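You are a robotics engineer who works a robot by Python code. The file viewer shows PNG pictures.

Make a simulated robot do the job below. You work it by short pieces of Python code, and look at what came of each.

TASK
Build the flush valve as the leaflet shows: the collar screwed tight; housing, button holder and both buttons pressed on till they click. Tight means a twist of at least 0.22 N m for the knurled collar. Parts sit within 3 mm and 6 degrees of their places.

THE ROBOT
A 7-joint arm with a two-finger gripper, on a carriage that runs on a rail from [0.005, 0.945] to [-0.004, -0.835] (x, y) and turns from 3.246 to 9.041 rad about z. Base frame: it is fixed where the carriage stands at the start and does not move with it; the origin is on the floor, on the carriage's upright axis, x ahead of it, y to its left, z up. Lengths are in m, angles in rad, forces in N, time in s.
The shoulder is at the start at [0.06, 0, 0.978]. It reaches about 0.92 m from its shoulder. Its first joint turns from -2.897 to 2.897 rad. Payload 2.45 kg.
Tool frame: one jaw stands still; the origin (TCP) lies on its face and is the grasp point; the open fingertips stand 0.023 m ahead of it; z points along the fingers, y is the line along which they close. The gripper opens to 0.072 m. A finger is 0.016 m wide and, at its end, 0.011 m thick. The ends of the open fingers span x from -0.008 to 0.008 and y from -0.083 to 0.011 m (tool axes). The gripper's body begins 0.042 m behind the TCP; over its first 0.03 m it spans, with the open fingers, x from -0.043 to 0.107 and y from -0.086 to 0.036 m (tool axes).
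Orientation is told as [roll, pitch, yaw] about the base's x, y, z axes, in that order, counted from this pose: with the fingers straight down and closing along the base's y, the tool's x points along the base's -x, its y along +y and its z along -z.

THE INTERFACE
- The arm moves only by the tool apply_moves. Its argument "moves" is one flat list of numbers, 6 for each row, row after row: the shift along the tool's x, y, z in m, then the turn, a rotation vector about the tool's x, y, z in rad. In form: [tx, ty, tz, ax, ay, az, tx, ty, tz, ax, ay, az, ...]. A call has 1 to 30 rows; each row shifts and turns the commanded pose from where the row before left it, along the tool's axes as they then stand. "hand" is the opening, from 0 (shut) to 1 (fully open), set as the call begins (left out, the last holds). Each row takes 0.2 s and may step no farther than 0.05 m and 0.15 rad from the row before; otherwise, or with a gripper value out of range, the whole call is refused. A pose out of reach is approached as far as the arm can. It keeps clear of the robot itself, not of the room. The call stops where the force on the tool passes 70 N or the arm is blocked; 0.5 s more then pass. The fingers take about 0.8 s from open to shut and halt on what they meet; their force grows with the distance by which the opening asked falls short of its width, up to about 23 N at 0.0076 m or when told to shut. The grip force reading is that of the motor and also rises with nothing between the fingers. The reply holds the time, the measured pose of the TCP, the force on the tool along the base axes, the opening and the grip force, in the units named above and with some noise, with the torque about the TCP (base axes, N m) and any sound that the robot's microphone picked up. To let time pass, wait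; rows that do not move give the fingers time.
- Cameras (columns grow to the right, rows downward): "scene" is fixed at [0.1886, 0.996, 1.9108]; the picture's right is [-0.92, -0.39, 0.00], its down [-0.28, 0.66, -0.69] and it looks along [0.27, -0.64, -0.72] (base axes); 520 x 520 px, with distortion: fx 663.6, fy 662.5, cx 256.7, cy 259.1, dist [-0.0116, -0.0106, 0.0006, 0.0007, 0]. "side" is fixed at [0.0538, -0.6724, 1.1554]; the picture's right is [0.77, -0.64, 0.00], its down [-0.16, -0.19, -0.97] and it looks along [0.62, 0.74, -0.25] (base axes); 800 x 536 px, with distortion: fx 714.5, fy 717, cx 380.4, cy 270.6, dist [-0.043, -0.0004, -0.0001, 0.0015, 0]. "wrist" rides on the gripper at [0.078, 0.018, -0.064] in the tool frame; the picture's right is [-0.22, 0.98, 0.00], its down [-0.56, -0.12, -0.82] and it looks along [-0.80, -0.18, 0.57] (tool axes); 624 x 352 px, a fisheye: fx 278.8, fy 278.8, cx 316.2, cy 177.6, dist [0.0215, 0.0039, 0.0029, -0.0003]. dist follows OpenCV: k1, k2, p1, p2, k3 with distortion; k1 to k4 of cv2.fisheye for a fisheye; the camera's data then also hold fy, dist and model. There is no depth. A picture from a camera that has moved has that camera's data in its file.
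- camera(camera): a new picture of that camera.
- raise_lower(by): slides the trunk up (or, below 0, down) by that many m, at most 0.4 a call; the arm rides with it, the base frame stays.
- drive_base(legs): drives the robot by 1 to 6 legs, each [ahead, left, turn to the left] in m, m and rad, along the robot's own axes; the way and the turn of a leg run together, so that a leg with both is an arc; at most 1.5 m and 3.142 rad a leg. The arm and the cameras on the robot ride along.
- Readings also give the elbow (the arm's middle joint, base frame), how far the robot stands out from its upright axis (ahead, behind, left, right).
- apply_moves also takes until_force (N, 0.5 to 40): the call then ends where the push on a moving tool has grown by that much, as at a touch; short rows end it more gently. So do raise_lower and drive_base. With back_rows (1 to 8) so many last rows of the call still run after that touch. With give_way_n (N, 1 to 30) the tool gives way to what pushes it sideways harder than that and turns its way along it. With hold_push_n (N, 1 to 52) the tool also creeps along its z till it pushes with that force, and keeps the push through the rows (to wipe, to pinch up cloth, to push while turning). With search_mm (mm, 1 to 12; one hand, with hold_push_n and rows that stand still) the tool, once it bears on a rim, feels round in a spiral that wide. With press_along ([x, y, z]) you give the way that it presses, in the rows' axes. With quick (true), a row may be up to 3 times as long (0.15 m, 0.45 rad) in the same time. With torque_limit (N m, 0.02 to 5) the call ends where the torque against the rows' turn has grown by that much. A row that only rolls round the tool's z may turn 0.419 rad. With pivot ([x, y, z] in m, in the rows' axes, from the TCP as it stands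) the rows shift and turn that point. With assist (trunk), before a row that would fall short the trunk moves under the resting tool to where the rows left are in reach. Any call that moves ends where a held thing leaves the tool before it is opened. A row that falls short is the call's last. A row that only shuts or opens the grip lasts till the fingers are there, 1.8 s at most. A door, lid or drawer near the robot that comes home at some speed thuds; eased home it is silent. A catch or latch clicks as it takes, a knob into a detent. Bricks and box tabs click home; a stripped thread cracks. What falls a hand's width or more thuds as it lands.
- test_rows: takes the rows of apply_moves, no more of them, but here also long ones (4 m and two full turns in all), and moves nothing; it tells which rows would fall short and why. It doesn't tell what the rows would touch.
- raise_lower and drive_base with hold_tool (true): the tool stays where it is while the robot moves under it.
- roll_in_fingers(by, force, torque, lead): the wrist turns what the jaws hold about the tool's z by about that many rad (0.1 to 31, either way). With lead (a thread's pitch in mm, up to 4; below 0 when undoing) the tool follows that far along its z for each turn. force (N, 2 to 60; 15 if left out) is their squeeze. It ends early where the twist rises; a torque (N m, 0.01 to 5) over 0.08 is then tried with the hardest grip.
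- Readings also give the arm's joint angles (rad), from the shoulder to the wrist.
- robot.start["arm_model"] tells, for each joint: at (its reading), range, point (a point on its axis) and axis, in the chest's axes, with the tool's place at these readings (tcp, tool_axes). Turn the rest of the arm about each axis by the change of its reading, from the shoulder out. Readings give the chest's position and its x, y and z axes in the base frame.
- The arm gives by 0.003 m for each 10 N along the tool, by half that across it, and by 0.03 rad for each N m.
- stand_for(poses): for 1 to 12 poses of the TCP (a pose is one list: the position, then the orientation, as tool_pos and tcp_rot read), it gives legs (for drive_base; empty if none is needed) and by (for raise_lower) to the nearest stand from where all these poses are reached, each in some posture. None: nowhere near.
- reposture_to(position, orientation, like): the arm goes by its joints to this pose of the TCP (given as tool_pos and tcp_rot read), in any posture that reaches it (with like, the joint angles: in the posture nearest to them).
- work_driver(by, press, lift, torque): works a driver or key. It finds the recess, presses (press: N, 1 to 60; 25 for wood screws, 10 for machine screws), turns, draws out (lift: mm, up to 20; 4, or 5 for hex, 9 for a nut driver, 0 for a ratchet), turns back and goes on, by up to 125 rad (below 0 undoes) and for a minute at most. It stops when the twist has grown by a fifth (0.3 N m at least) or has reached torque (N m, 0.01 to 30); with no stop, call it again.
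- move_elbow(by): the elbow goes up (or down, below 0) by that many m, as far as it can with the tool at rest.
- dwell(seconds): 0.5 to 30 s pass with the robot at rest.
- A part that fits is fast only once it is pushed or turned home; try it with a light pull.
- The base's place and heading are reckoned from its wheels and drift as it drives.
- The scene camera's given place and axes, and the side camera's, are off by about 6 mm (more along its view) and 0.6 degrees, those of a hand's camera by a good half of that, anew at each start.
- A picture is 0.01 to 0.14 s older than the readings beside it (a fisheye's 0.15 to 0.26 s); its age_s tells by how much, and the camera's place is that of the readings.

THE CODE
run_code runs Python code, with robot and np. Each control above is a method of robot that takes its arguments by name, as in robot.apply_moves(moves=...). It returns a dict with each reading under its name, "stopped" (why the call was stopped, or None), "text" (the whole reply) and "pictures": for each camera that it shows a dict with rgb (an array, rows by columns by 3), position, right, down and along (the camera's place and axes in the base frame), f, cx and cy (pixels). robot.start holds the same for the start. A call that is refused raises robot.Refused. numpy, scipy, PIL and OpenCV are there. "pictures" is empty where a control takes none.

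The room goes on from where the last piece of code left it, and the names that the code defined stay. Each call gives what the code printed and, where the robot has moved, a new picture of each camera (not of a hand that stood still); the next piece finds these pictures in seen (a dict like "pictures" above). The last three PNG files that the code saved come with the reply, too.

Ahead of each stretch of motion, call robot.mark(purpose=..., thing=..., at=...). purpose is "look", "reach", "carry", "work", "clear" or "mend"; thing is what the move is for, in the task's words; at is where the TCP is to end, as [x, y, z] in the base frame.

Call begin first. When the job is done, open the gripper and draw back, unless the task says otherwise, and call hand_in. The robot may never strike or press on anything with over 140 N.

Request:
begin()

```text
The code runs in /workdir/runs/start0.
time_s: 0.0
tool_pos: [0.3319, -0.3089, 1.1138]
tcp_rot: [0.001, 0.001, 0.0]
wrist_force: [0.0, -0.5, -0.5]
moment: [0.03, 0.0, -0.01]
finger_gap: 0.0721
grasp_force: 0.0
joint angles: [1.025, 0.141, 0.201, 1.792, -0.442, 1.433, -1.227]
elbow: [0.1157, -0.0763, 1.3746]
trunk travel left (down, up): [-0.461, 0.129]
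robot x, y, heading: [-0.0055, -0.0025, -0.002]
stands out: [0.392, 0.228, 1.155, 1.046]
chest position: [-0.0007, 0.0003, 0.9774]
chest axes: [[1.0, 0.0, 0.0], [0.0, 1.0, 0.0], [0.0, 0.0, 1.0]]
at 0 s; pictures: scene, wrist, side
```

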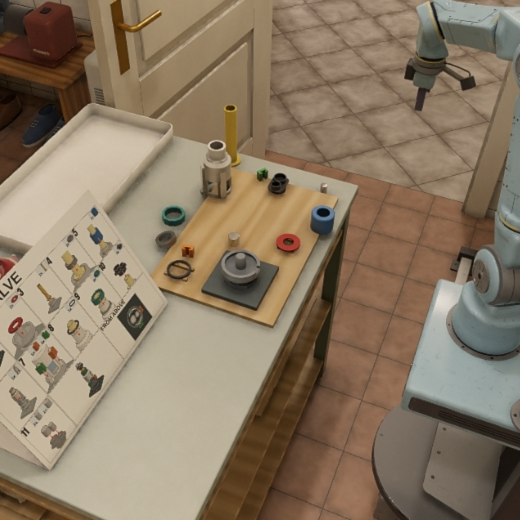

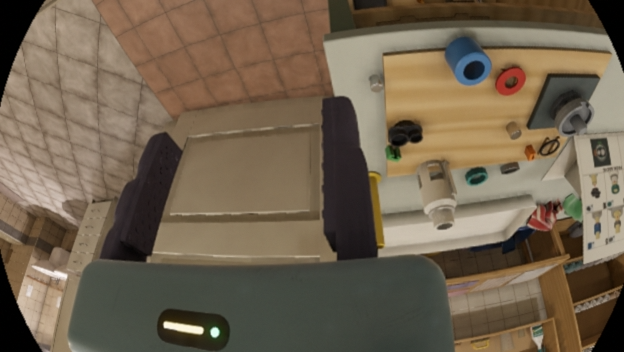

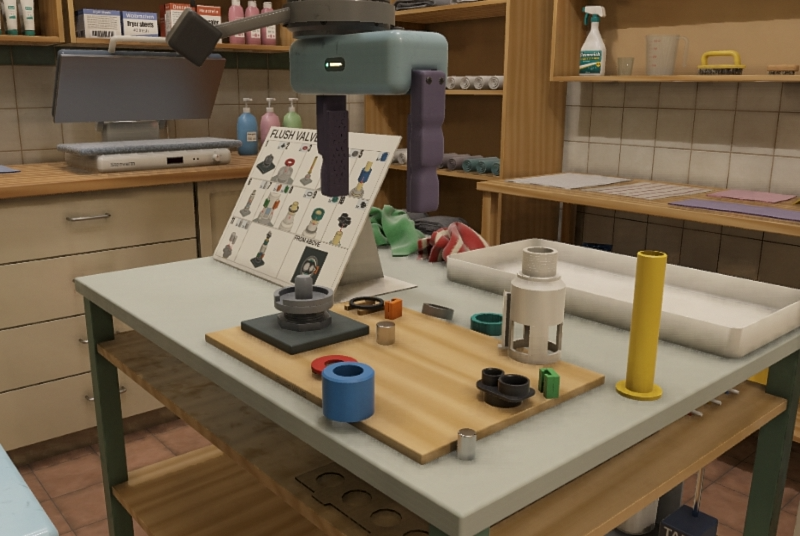

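```python
import cv2
from PIL import Image
print(robot.start.keys())
print(robot.start['arm_model'])
P=robot.start['pictures']
for k,v in P.items():
    print(k,{a:b for a,b in v.items() if a!='rgb'})
def crop(pic,x0,y0,x1,y1,s,name):
    im=pic['rgb'] if isinstance(pic,dict) else pic
    c=im[y0:y1,x0:x1]
    c=cv2.resize(c,None,fx=s,fy=s,interpolation=cv2.INTER_CUBIC)
    Image.fromarray(c).save(name)
crop(P['scene'],0,180,180,480,5,'a.png')
crop(P['side'],200,115,420,310,6,'b.png')
crop(P['side'],200,230,700,480,3,'c.png')
```

```text
dict_keys(['stopped', 'text', 'time_s', 'tool_pos', 'tcp_rot', 'wrist_force', 'moment', 'finger_gap', 'grasp_force', 'joint angles', 'elbow', 'trunk travel left (down, up)', 'robot x, y, heading', 'stands out', 'chest position', 'chest axes', 'pictures', 'arm_model'])
{'at': [1.02538, 0.14067, 0.20019, 1.79333, -0.44087, 1.43361, -1.22732], 'range': [[-2.86234, 2.86234], [-1.46608, 2.05949], [-2.56563, 2.56563], [0.03491, 2.56563], [-2.86234, 2.86234], [-2.86234, 2.86234], [-3.00197, 3.00197]], 'point': [[0.06, 0.0, -0.1684], [0.06, 0.0, 0.0], [0.0689, -0.0146, 0.1206], [0.1153, -0.0764, 0.3966], [0.1902, -0.1578, 0.3959], [0.3314, -0.3081, 0.3182], [0.3314, -0.3081, 0.2482]], 'axis': [[0.0, 0.0, -1.0], [0.8549, 0.5188, 0.0], [0.0727, -0.1199, 0.9901], [0.7357, 0.6768, 0.0279], [0.6408, -0.682, -0.3525], [0.8155, 0.2913, -0.5001], [0.0002, -0.0002, -1.0]], 'slides': [False, False, False, False, False, False, False], 'tcp': [0.3314, -0.3081, 0.1366], 'tool_axes': [[-1.0, 0.0004, -0.0002], [0.0004, 1.0, -0.0002], [0.0002, -0.0002, -1.0]]}
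scene {'position': array([0.1886, 0.996 , 1.9108]), 'right': array([-0.922 , -0.3872,  0.    ]), 'down': array([-0.2786,  0.6632, -0.6946]), 'along': array([ 0.269 , -0.6404, -0.7194]), 'f': 663.6, 'cx': 256.7, 'cy': 259.1, 'fy': 662.5, 'dist': array([-0.0116, -0.0106,  0.0006,  0.0007,  0.    ]), 'model': 'radial', 'age_s': 0.028}
wrist {'position': array([ 0.2523, -0.2908,  1.1779]), 'right': array([0.2181, 0.976 , 0.0011]), 'down': array([ 0.5601, -0.1261,  0.8188]), 'along': array([ 0.7992, -0.1779, -0.5741]), 'f': 278.8, 'cx': 316.2, 'cy': 177.6, 'fy': 278.8, 'dist': array([ 0.0215,  0.0039,  0.0029, -0.0003]), 'model': 'fisheye', 'age_s': 0.182}
side {'position': array([ 0.0538, -0.6724,  1.1554]), 'right': array([ 0.7663, -0.6424,  0.    ]), 'down': array([-0.1582, -0.1887, -0.9692]), 'along': array([ 0.6227,  0.7427, -0.2462]), 'f': 714.5, 'cx': 380.4, 'cy': 270.6, 'fy': 717.0, 'dist': array([-0.043 , -0.0004, -0.0001,  0.0015,  0.    ]), 'model': 'radial', 'age_s': 0.041}
at 0 s; pictures: a.png, b.png, c.png
```

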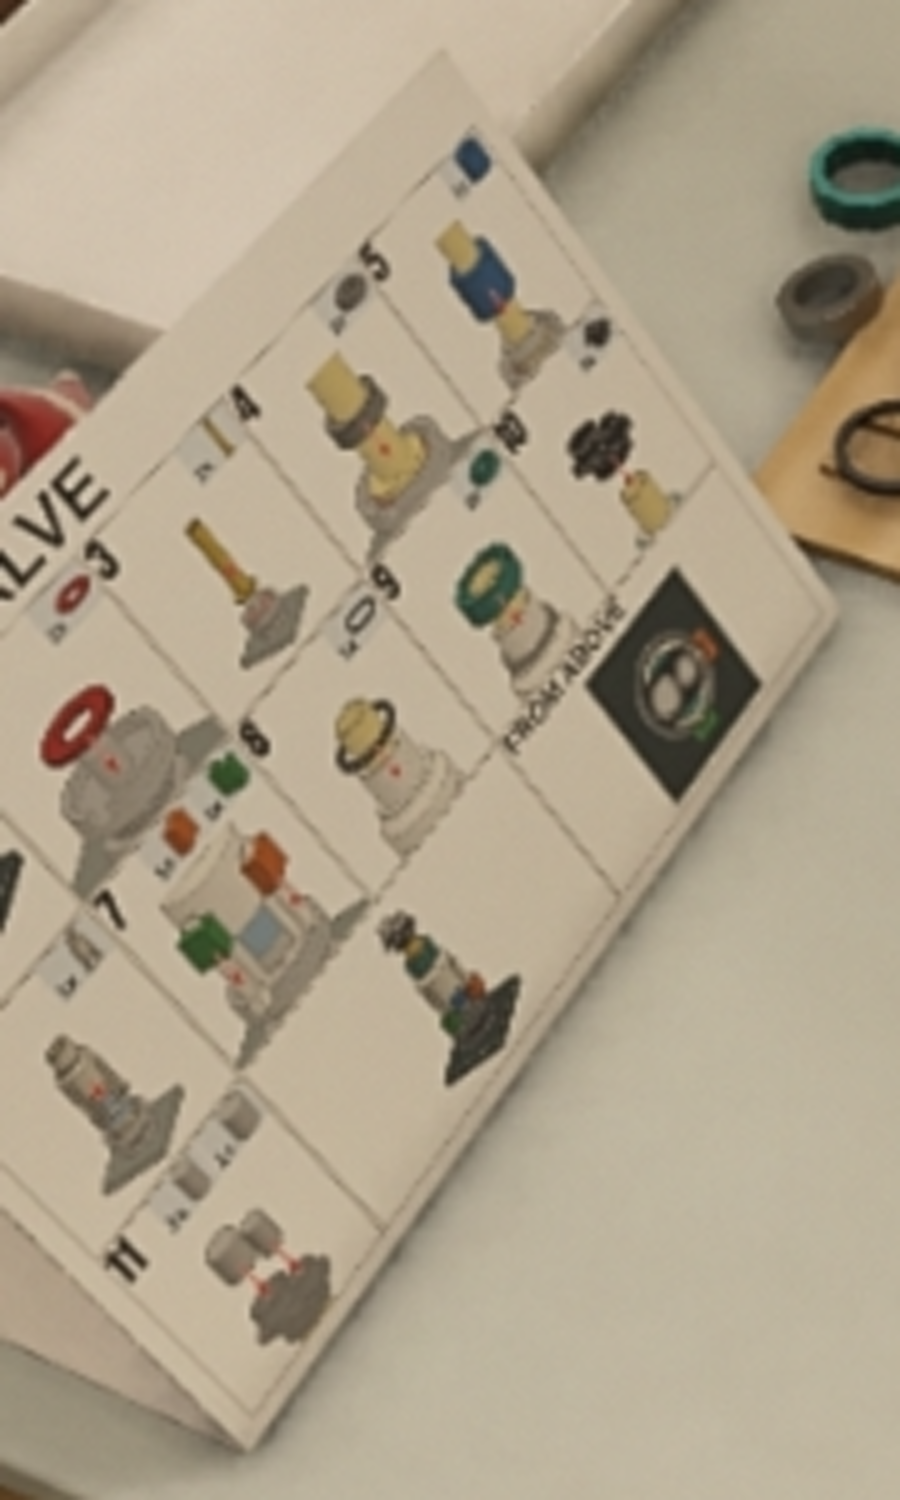

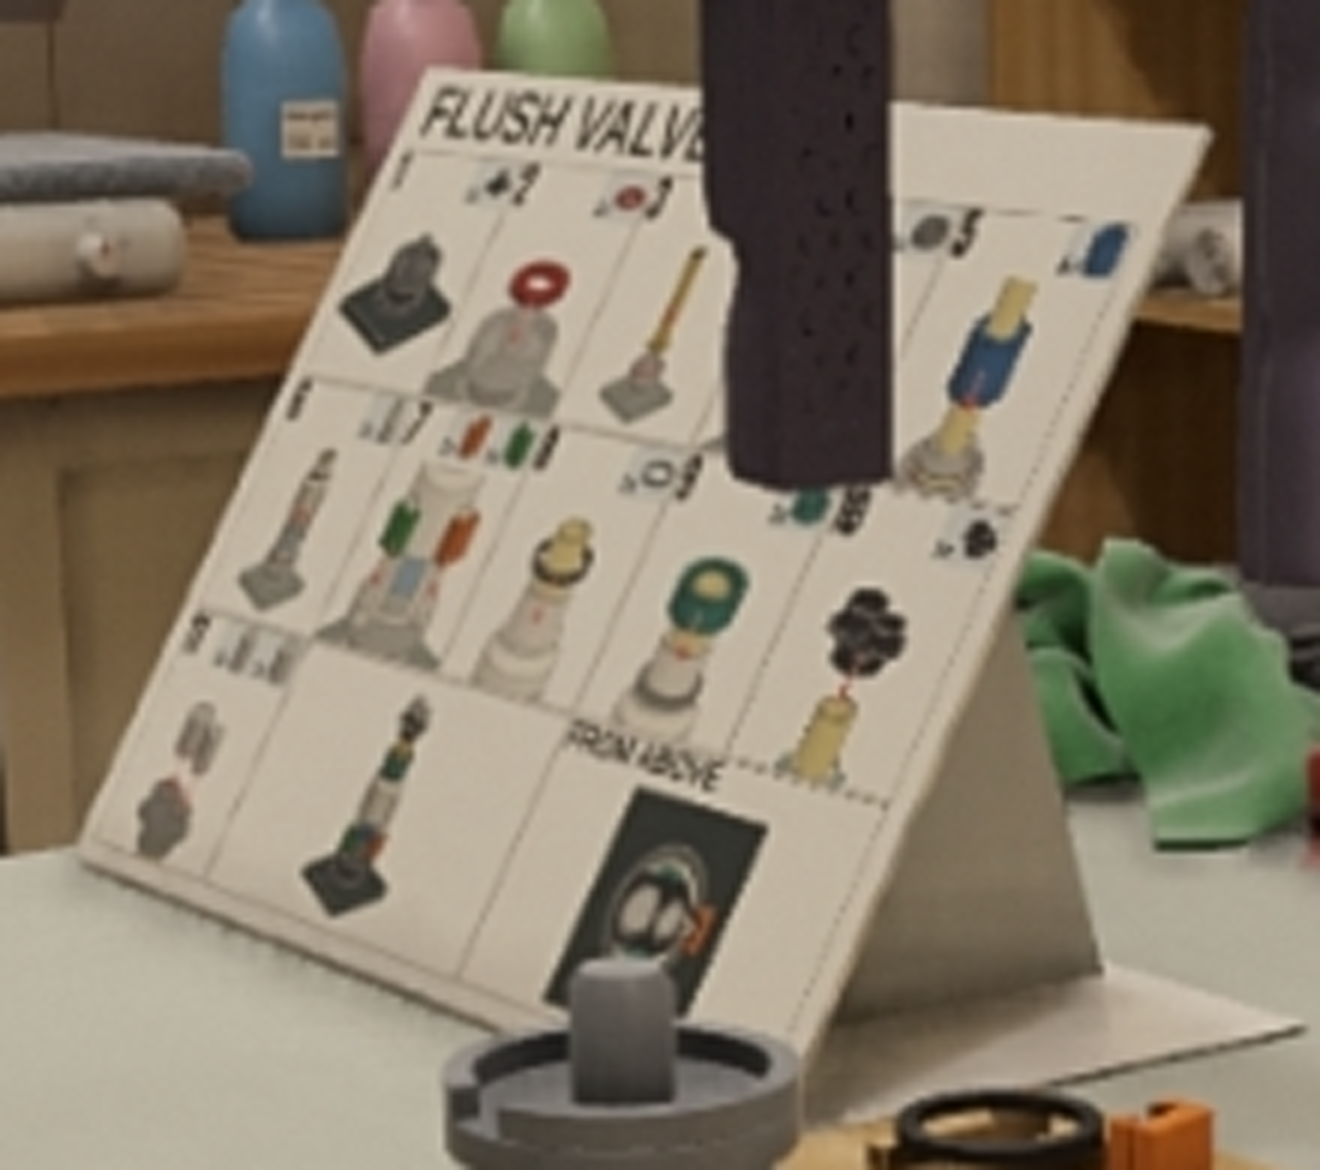

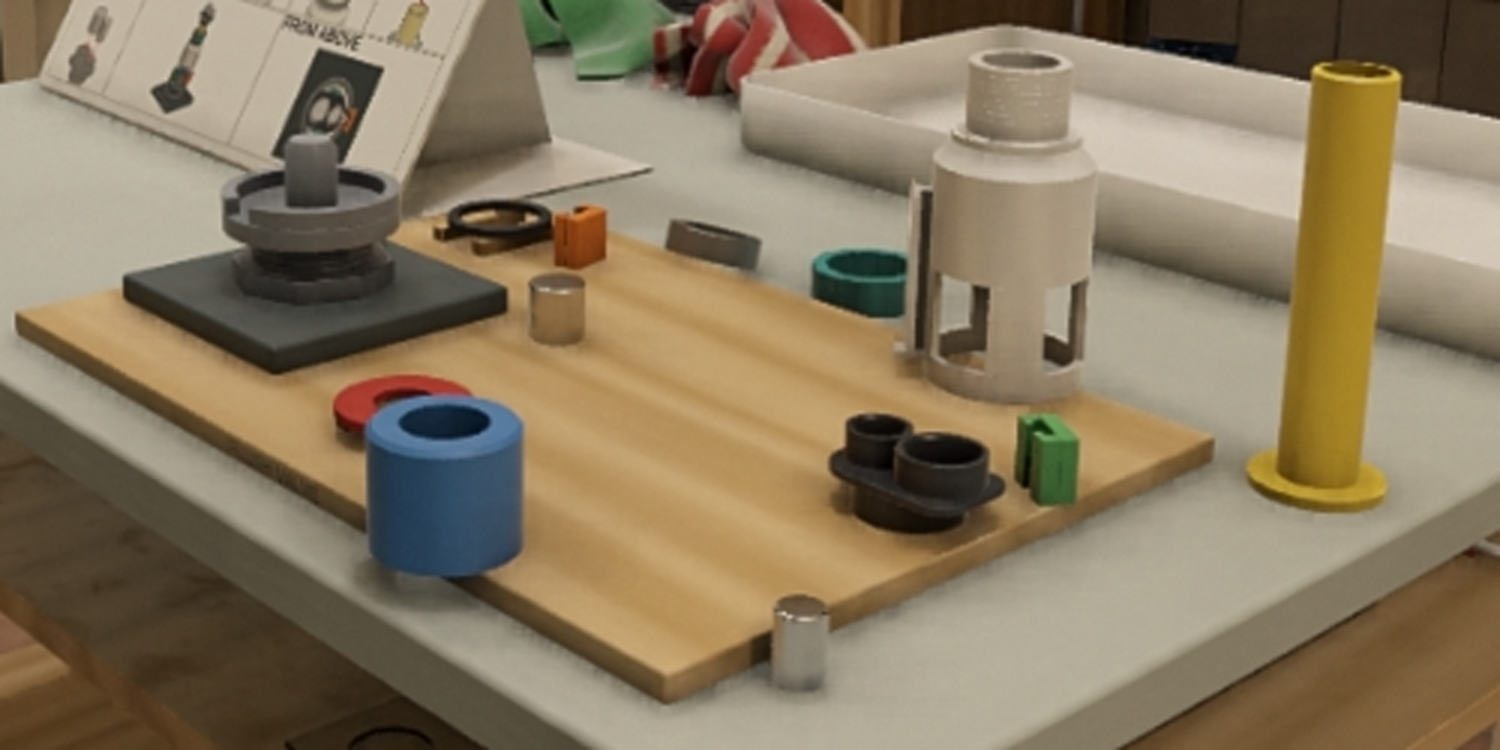

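```python
def avg(cam,n=8):
    ims=[];p=None
    for i in range(n):
        p=robot.camera(camera=cam)['pictures'][cam]
        ims.append(p['rgb'].astype(np.float32))
    q=dict(p); q['rgb']=np.clip(np.mean(ims,0)+0.5,0,255).astype(np.uint8); q['f32']=np.mean(ims,0)
    q['sd']=np.std(ims,0).mean()
    return q
S0=avg('scene',10);D0=avg('side',10);W0=avg('wrist',6)
print(S0['sd'],D0['sd'],W0['sd'])
def Kmat(p): return np.array([[p['f'],0,p['cx']],[0,p['fy'],p['cy']],[0,0,1.]])
def Rcam(p):
    R=np.array([p['right'],p['down'],p['along']],float)
    u,s,vt=np.linalg.svd(R); return u@vt
def ray(p,uv):
    pt=np.array(uv,float).reshape(-1,1,2)
    if p['model']=='fisheye':
        n=cv2.fisheye.undistortPoints(pt,Kmat(p),np.array(p['dist'],float).reshape(4,1))
    else:
        n=cv2.undistortPoints(pt,Kmat(p),np.array(p['dist'],float))
    n=n.reshape(-1,2); d=np.c_[n,np.ones(len(n))]@Rcam(p)
    d/=np.linalg.norm(d,axis=1,keepdims=True)
    return d if np.ndim(uv)>1 else d[0]
def proj(p,X):
    X=np.array(X,float); one=X.ndim==1; X=X.reshape(-1,3)
    c=(X-np.array(p['position']))@Rcam(p).T
    if p['model']=='fisheye':
        r=np.hypot(c[:,0],c[:,1]); th=np.arctan2(r,c[:,2]); k=p['dist']
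        td=th*(1+k[0]*th**2+k[1]*th**4+k[2]*th**6+k[3]*th**8)
        s=td/np.maximum(r,1e-12); uv=np.c_[p['f']*c[:,0]*s+p['cx'],p['fy']*c[:,1]*s+p['cy']]
    else:
        x=c[:,0]/c[:,2];y=c[:,1]/c[:,2];r2=x*x+y*y;k1,k2,p1,p2,k3=p['dist']
        s=1+k1*r2+k2*r2**2+k3*r2**3
        uv=np.c_[p['f']*(x*s+2*p1*x*y+p2*(r2+2*x*x))+p['cx'],p['fy']*(y*s+p1*(r2+2*y*y)+2*p2*x*y)+p['cy']]
    return uv[0] if one else uv
def onz(p,uv,z):
    d=ray(p,uv); o=np.array(p['position'])
    if d.ndim==1: return o+d*(z-o[2])/d[2]
    return o+d*((z-o[2])/d[:,2])[:,None]
def tri(*obs):
    A=np.zeros((3,3));b=np.zeros(3)
    for p,uv in obs:
        d=ray(p,uv);M=np.eye(3)-np.outer(d,d);A+=M;b+=M@np.array(p['position'])
    X=np.linalg.solve(A,b)
    res=[np.linalg.norm(np.cross(X-np.array(p['position']),ray(p,uv))) for p,uv in obs]
    return X,np.round(res,4)
# leaflet corners
TR=tri((S0,(443/5-.5,180+50/5-.5)),(D0,(200+1212/6-.5,115+127/6-.5)))
BL=tri((S0,(249/5-.5,180+1450/5-.5)),(D0,(200+78/6-.5,115+860/6-.5)))
print(TR,BL)
BR=onz(S0,(838/5-.5,180+610/5-.5),BL[0][2]);print(BR)
TL=BL[0]+TR[0]-BR
def rect(p,TL,TR,BL,w,h):
    u,v=np.meshgrid(np.linspace(-.03,1.03,w),np.linspace(-.03,1.03,h))
    X=TL+u[...,None]*(TR-TL)+v[...,None]*(BL-TL)
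    uv=proj(p,X.reshape(-1,3)).reshape(h,w,2).astype(np.float32)
    return cv2.remap(p['rgb'],uv[...,0],uv[...,1],cv2.INTER_LANCZOS4)
print(np.linalg.norm(TR[0]-TL),np.linalg.norm(BL[0]-TL))
Image.fromarray(rect(S0,TL,TR[0],BL[0],1600,1130)).save('a.png')
Image.fromarray(rect(D0,TL,TR[0],BL[0],1600,1130)).save('b.png')
crop(S0,140,90,360,330,6,'c.png')
```

```text
0.71412575 0.72666276 3.4350145
(array([0.85881323, 0.22511808, 1.08647519]), array([0.0084, 0.0084])) (array([0.71821891, 0.64559074, 0.8243237 ]), array([0.0118, 0.0118]))
[0.72297815 0.21987644 0.8243237 ]
0.4257409045139995 0.29529993456028203
at 0 s; pictures: a.png, b.png, c.png
```

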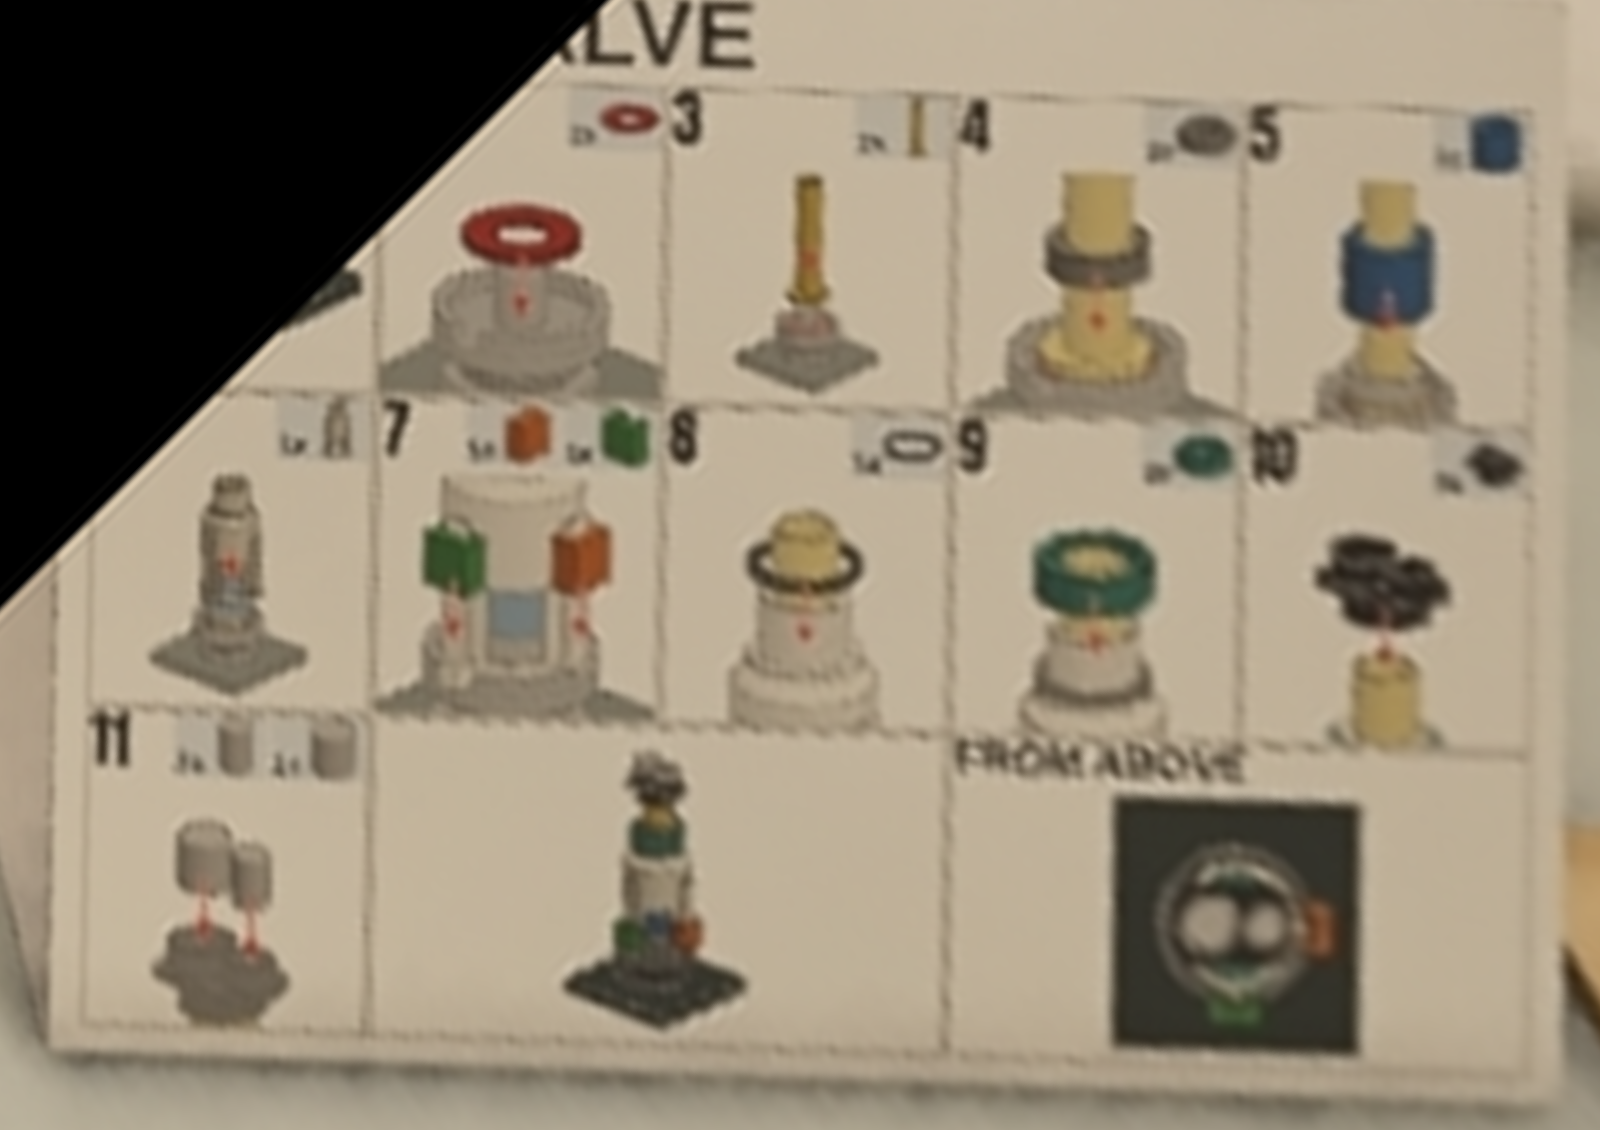

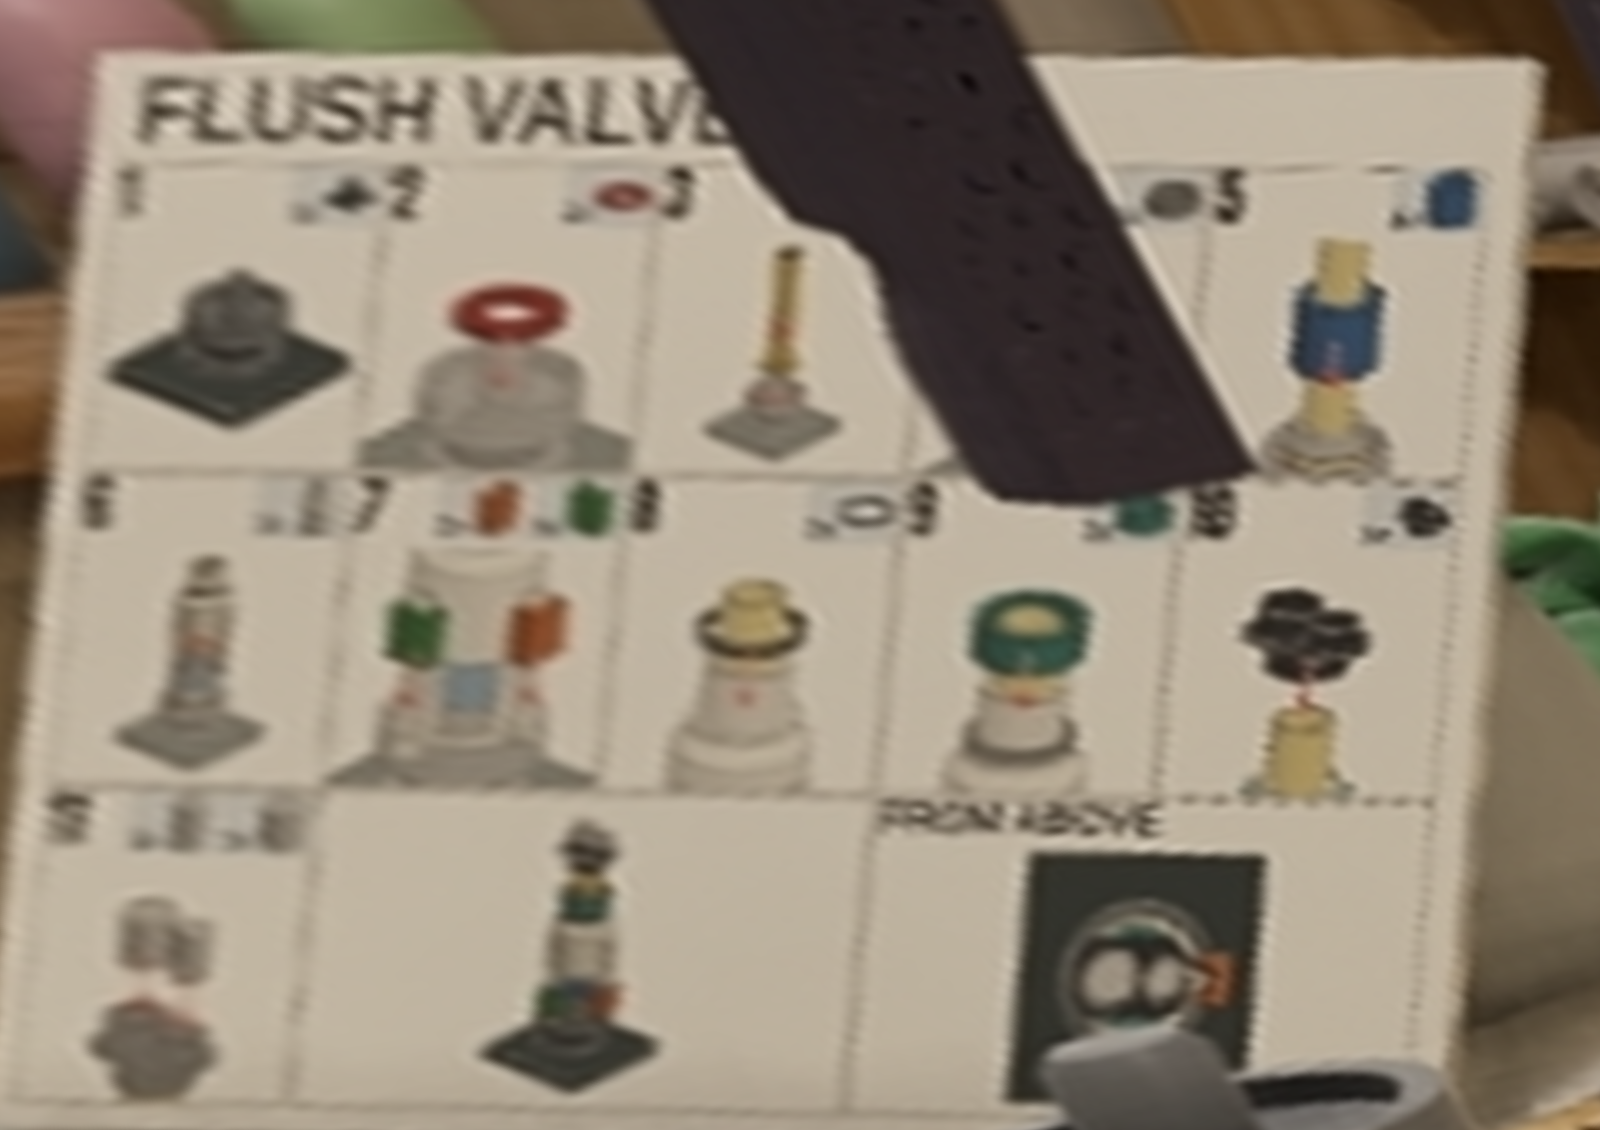

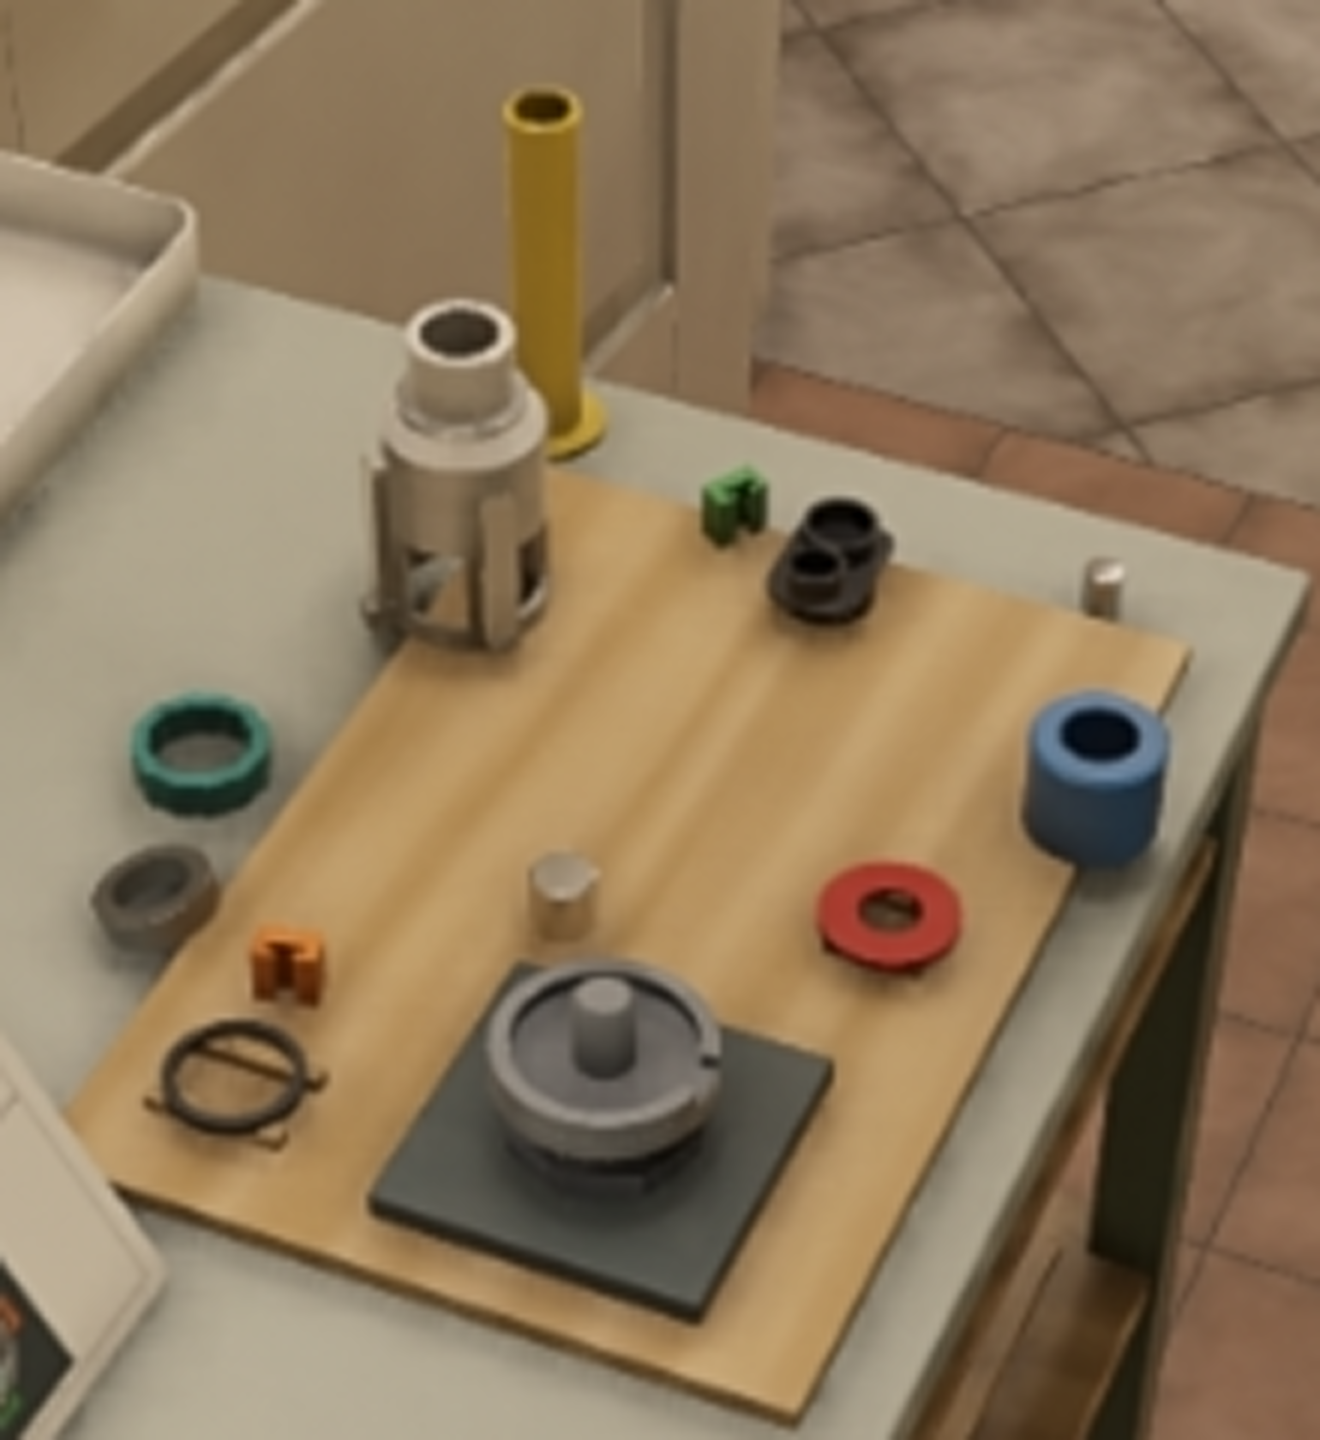

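```python
def zoom(pic,x0,y0,x1,y1,s,name=None,step=10,gamma=1.0,draw=None,grid=True):
    im=pic['rgb'] if isinstance(pic,dict) else pic
    # output pixel (i,j) <-> image coordinate x0+i/s , y0+j/s (pixel centres at integers)
    M=np.array([[1/s,0,x0],[0,1/s,y0]],float)
    c=cv2.warpAffine(im,M,(int((x1-x0)*s),int((y1-y0)*s)),flags=cv2.INTER_CUBIC|cv2.WARP_INVERSE_MAP)
    if gamma!=1: c=(255*(c/255.)**gamma).astype(np.uint8)
    c=np.ascontiguousarray(c)
    if grid:
        for x in range(int(np.ceil(x0/step)*step),int(x1),step):
            X=int((x-x0)*s); cv2.line(c,(X,0),(X,8),(0,255,255),1); cv2.putText(c,str(x),(X+2,20),0,0.4,(0,255,255),1)
            for y in range(int(np.ceil(y0/step)*step),int(y1),step):
                cv2.circle(c,(X,int((y-y0)*s)),1,(0,255,255),-1)
        for y in range(int(np.ceil(y0/step)*step),int(y1),step):
            Y=int((y-y0)*s); cv2.putText(c,str(y),(2,Y+4),0,0.4,(0,255,255),1)
    if draw:
        for pts,col in draw:
            q=(np.array(pts).reshape(-1,2)-[x0,y0])*s
            for a in q:
                if abs(a).max()<1e4: cv2.circle(c,(int(round(a[0]*16)),int(round(a[1]*16))),20,col,-1,cv2.LINE_AA,4)
    if name: Image.fromarray(c).save(name)
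    return c
zoom(D0,195,265,415,375,7,'a.png',gamma=.8)
zoom(D0,460,235,680,470,6,'b.png',gamma=.8)
zoom(W0,350,20,624,250,5,'c.png',gamma=.8)
```

```text
at 0 s; pictures: a.png, b.png, c.png
```

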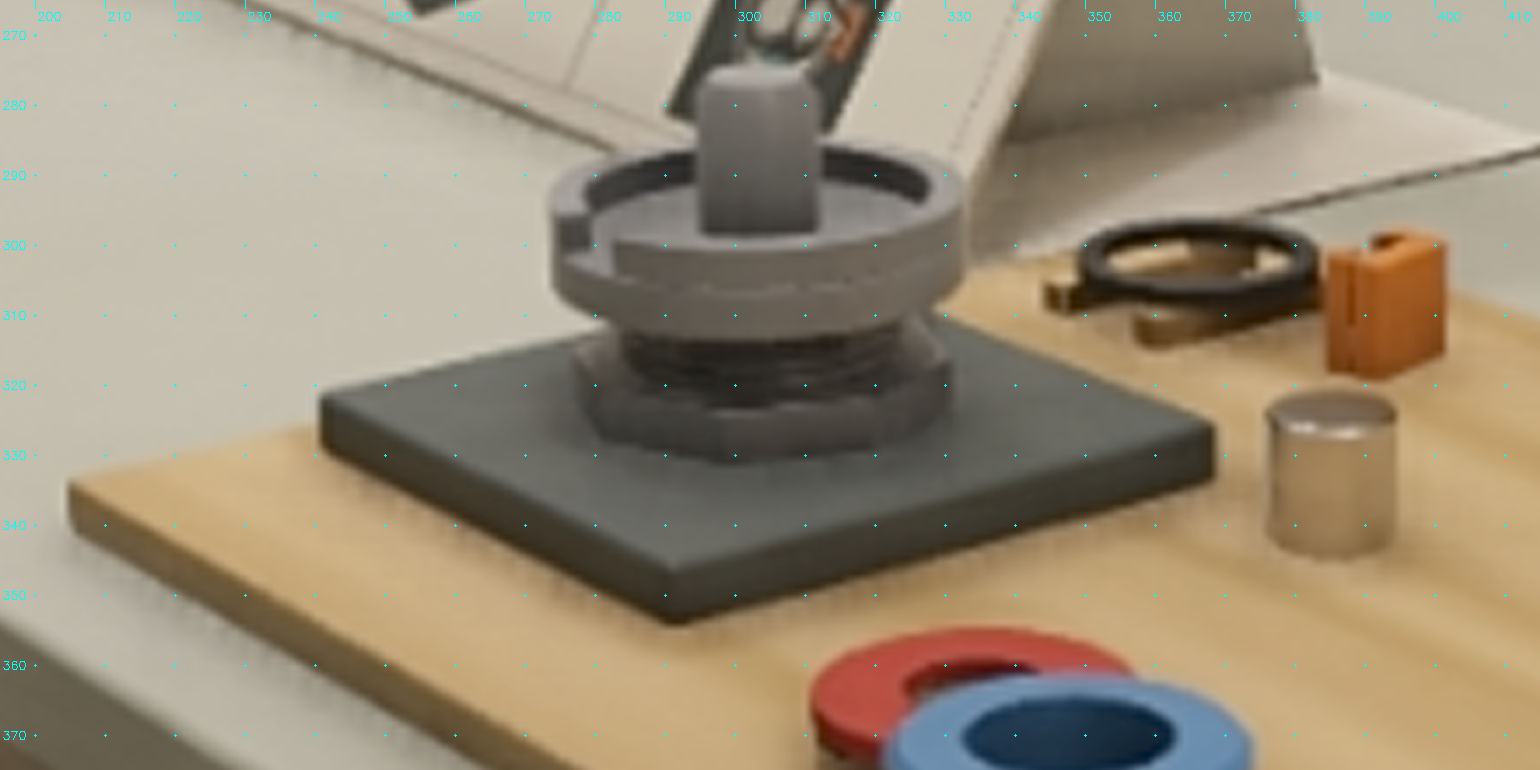

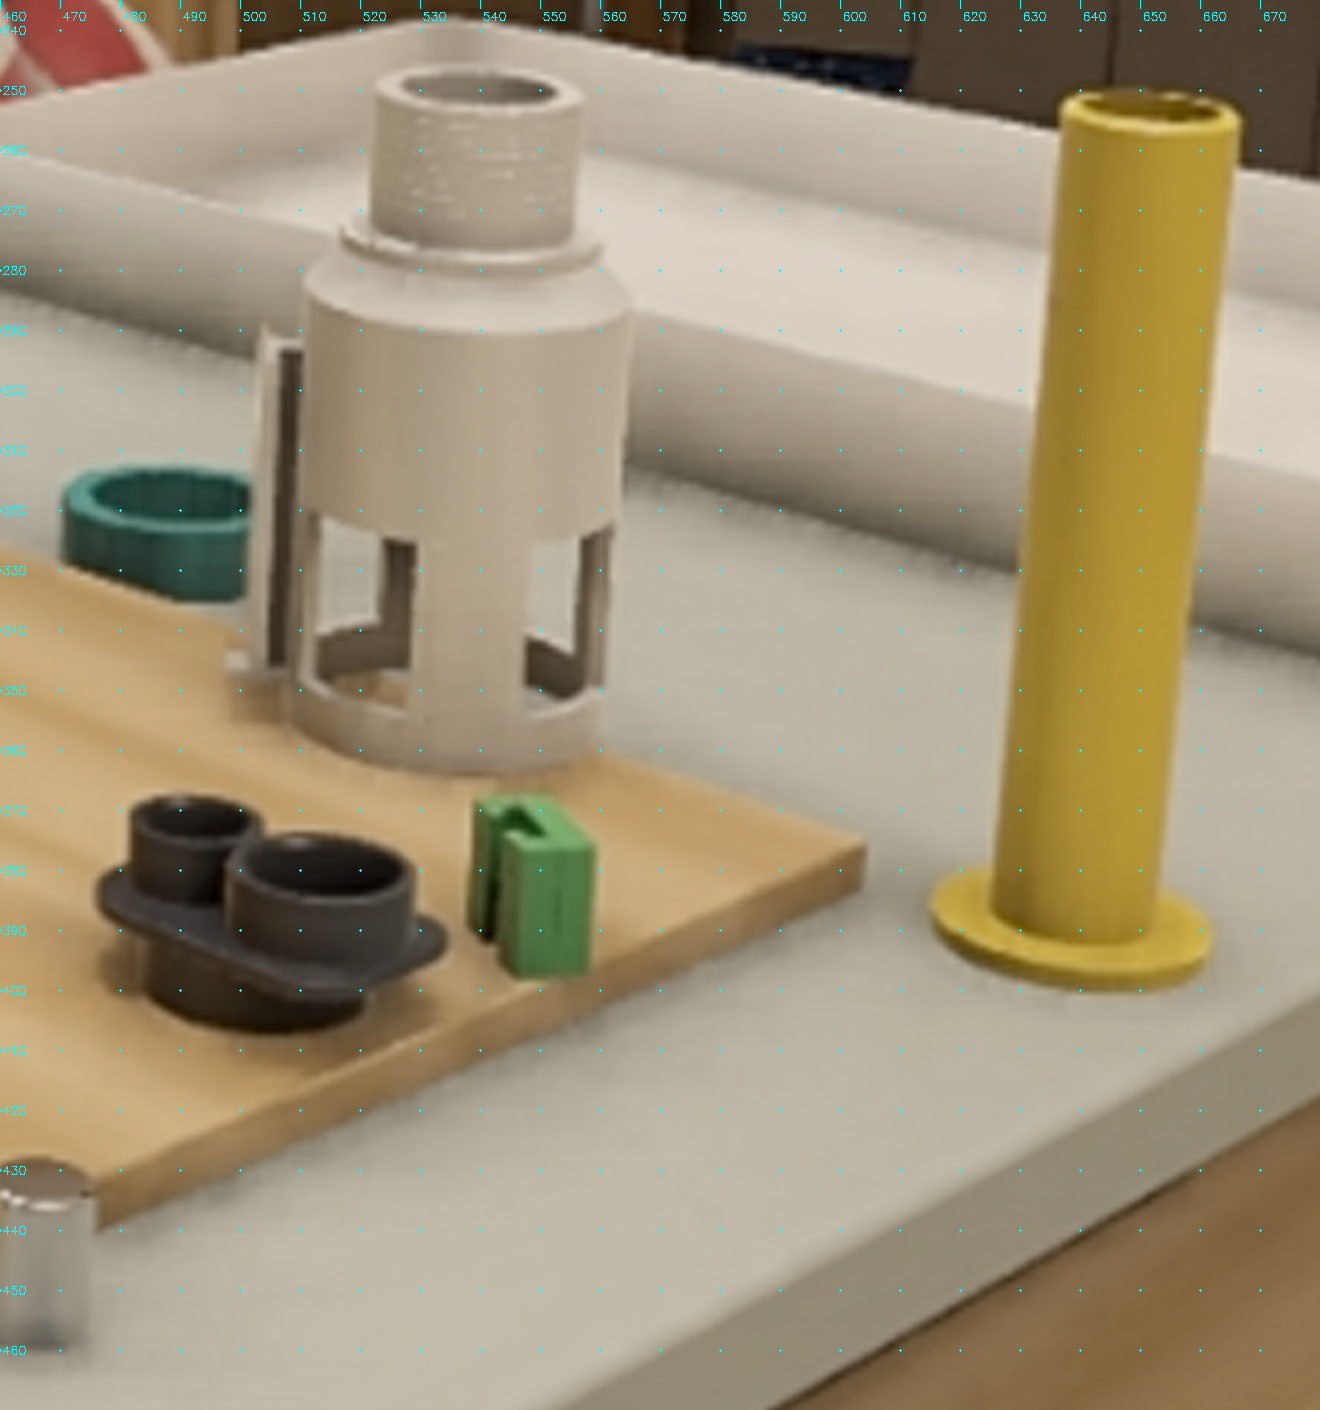

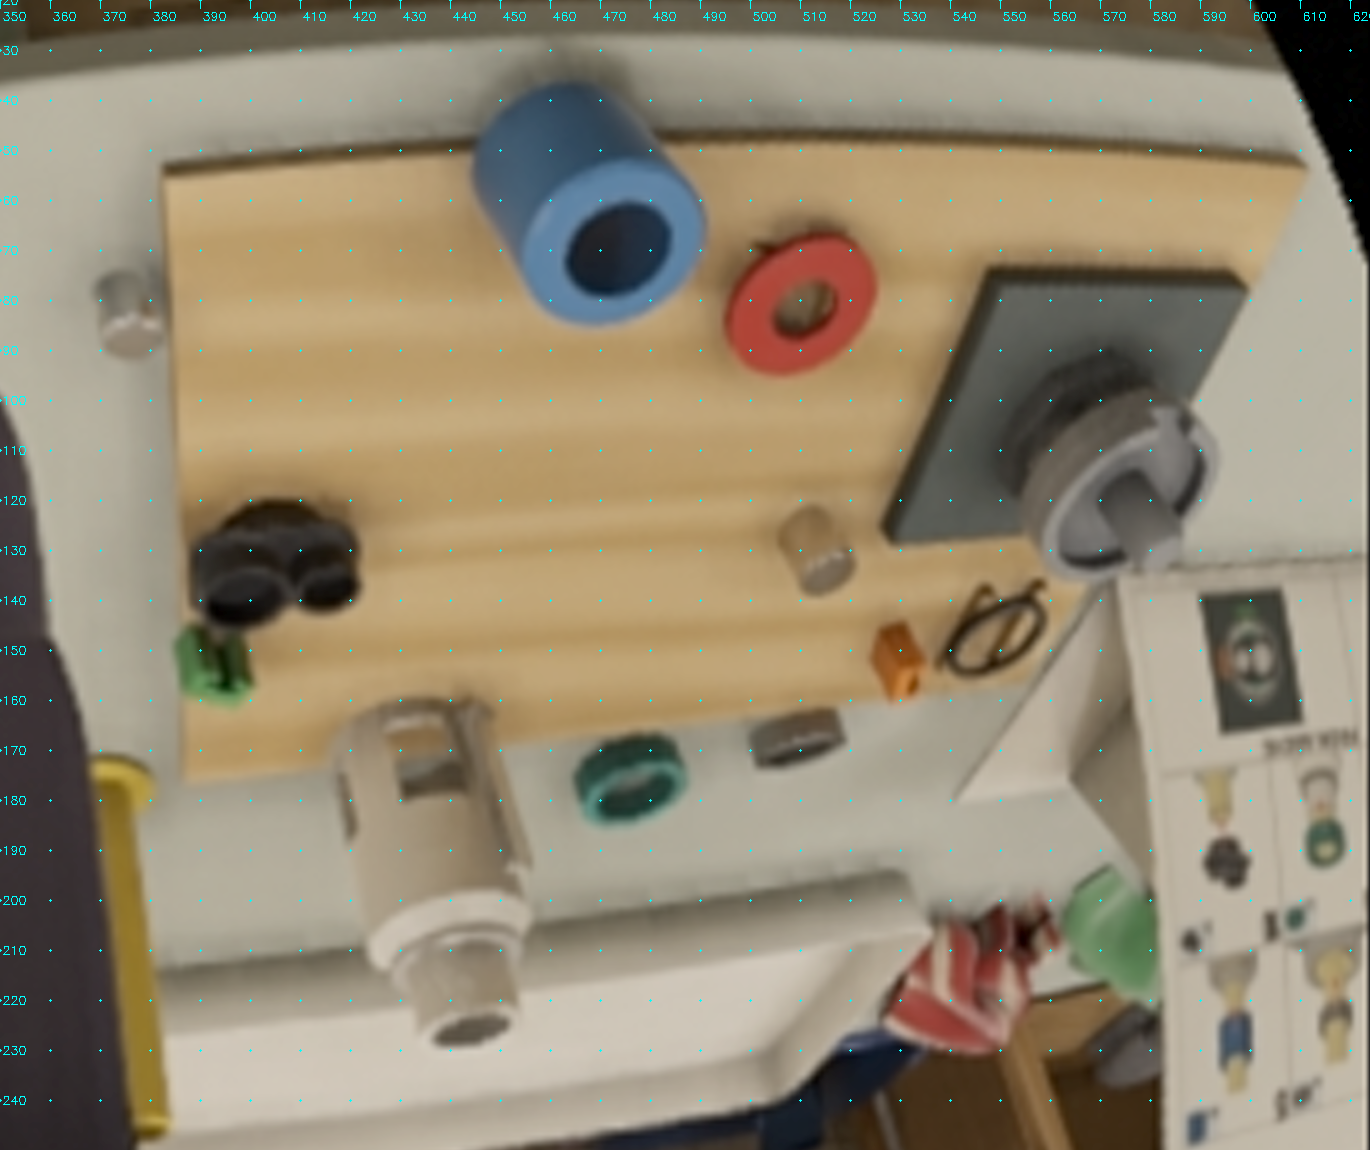

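```python
zoom(S0,145,95,365,335,6,'a.png',gamma=.8)
a=zoom(D0,280,20,460,230,5,gamma=.6)
b=zoom(S0,395,40,485,120,8,gamma=.7)
c=np.zeros((1050,900+720,3),np.uint8);c[:,:900]=a;c[:640,900:]=b
Image.fromarray(c).save('b.png')
zoom(W0,80,70,420,290,4,'c.png',gamma=.55)
```

```text
at 0 s; pictures: a.png, b.png, c.png
```

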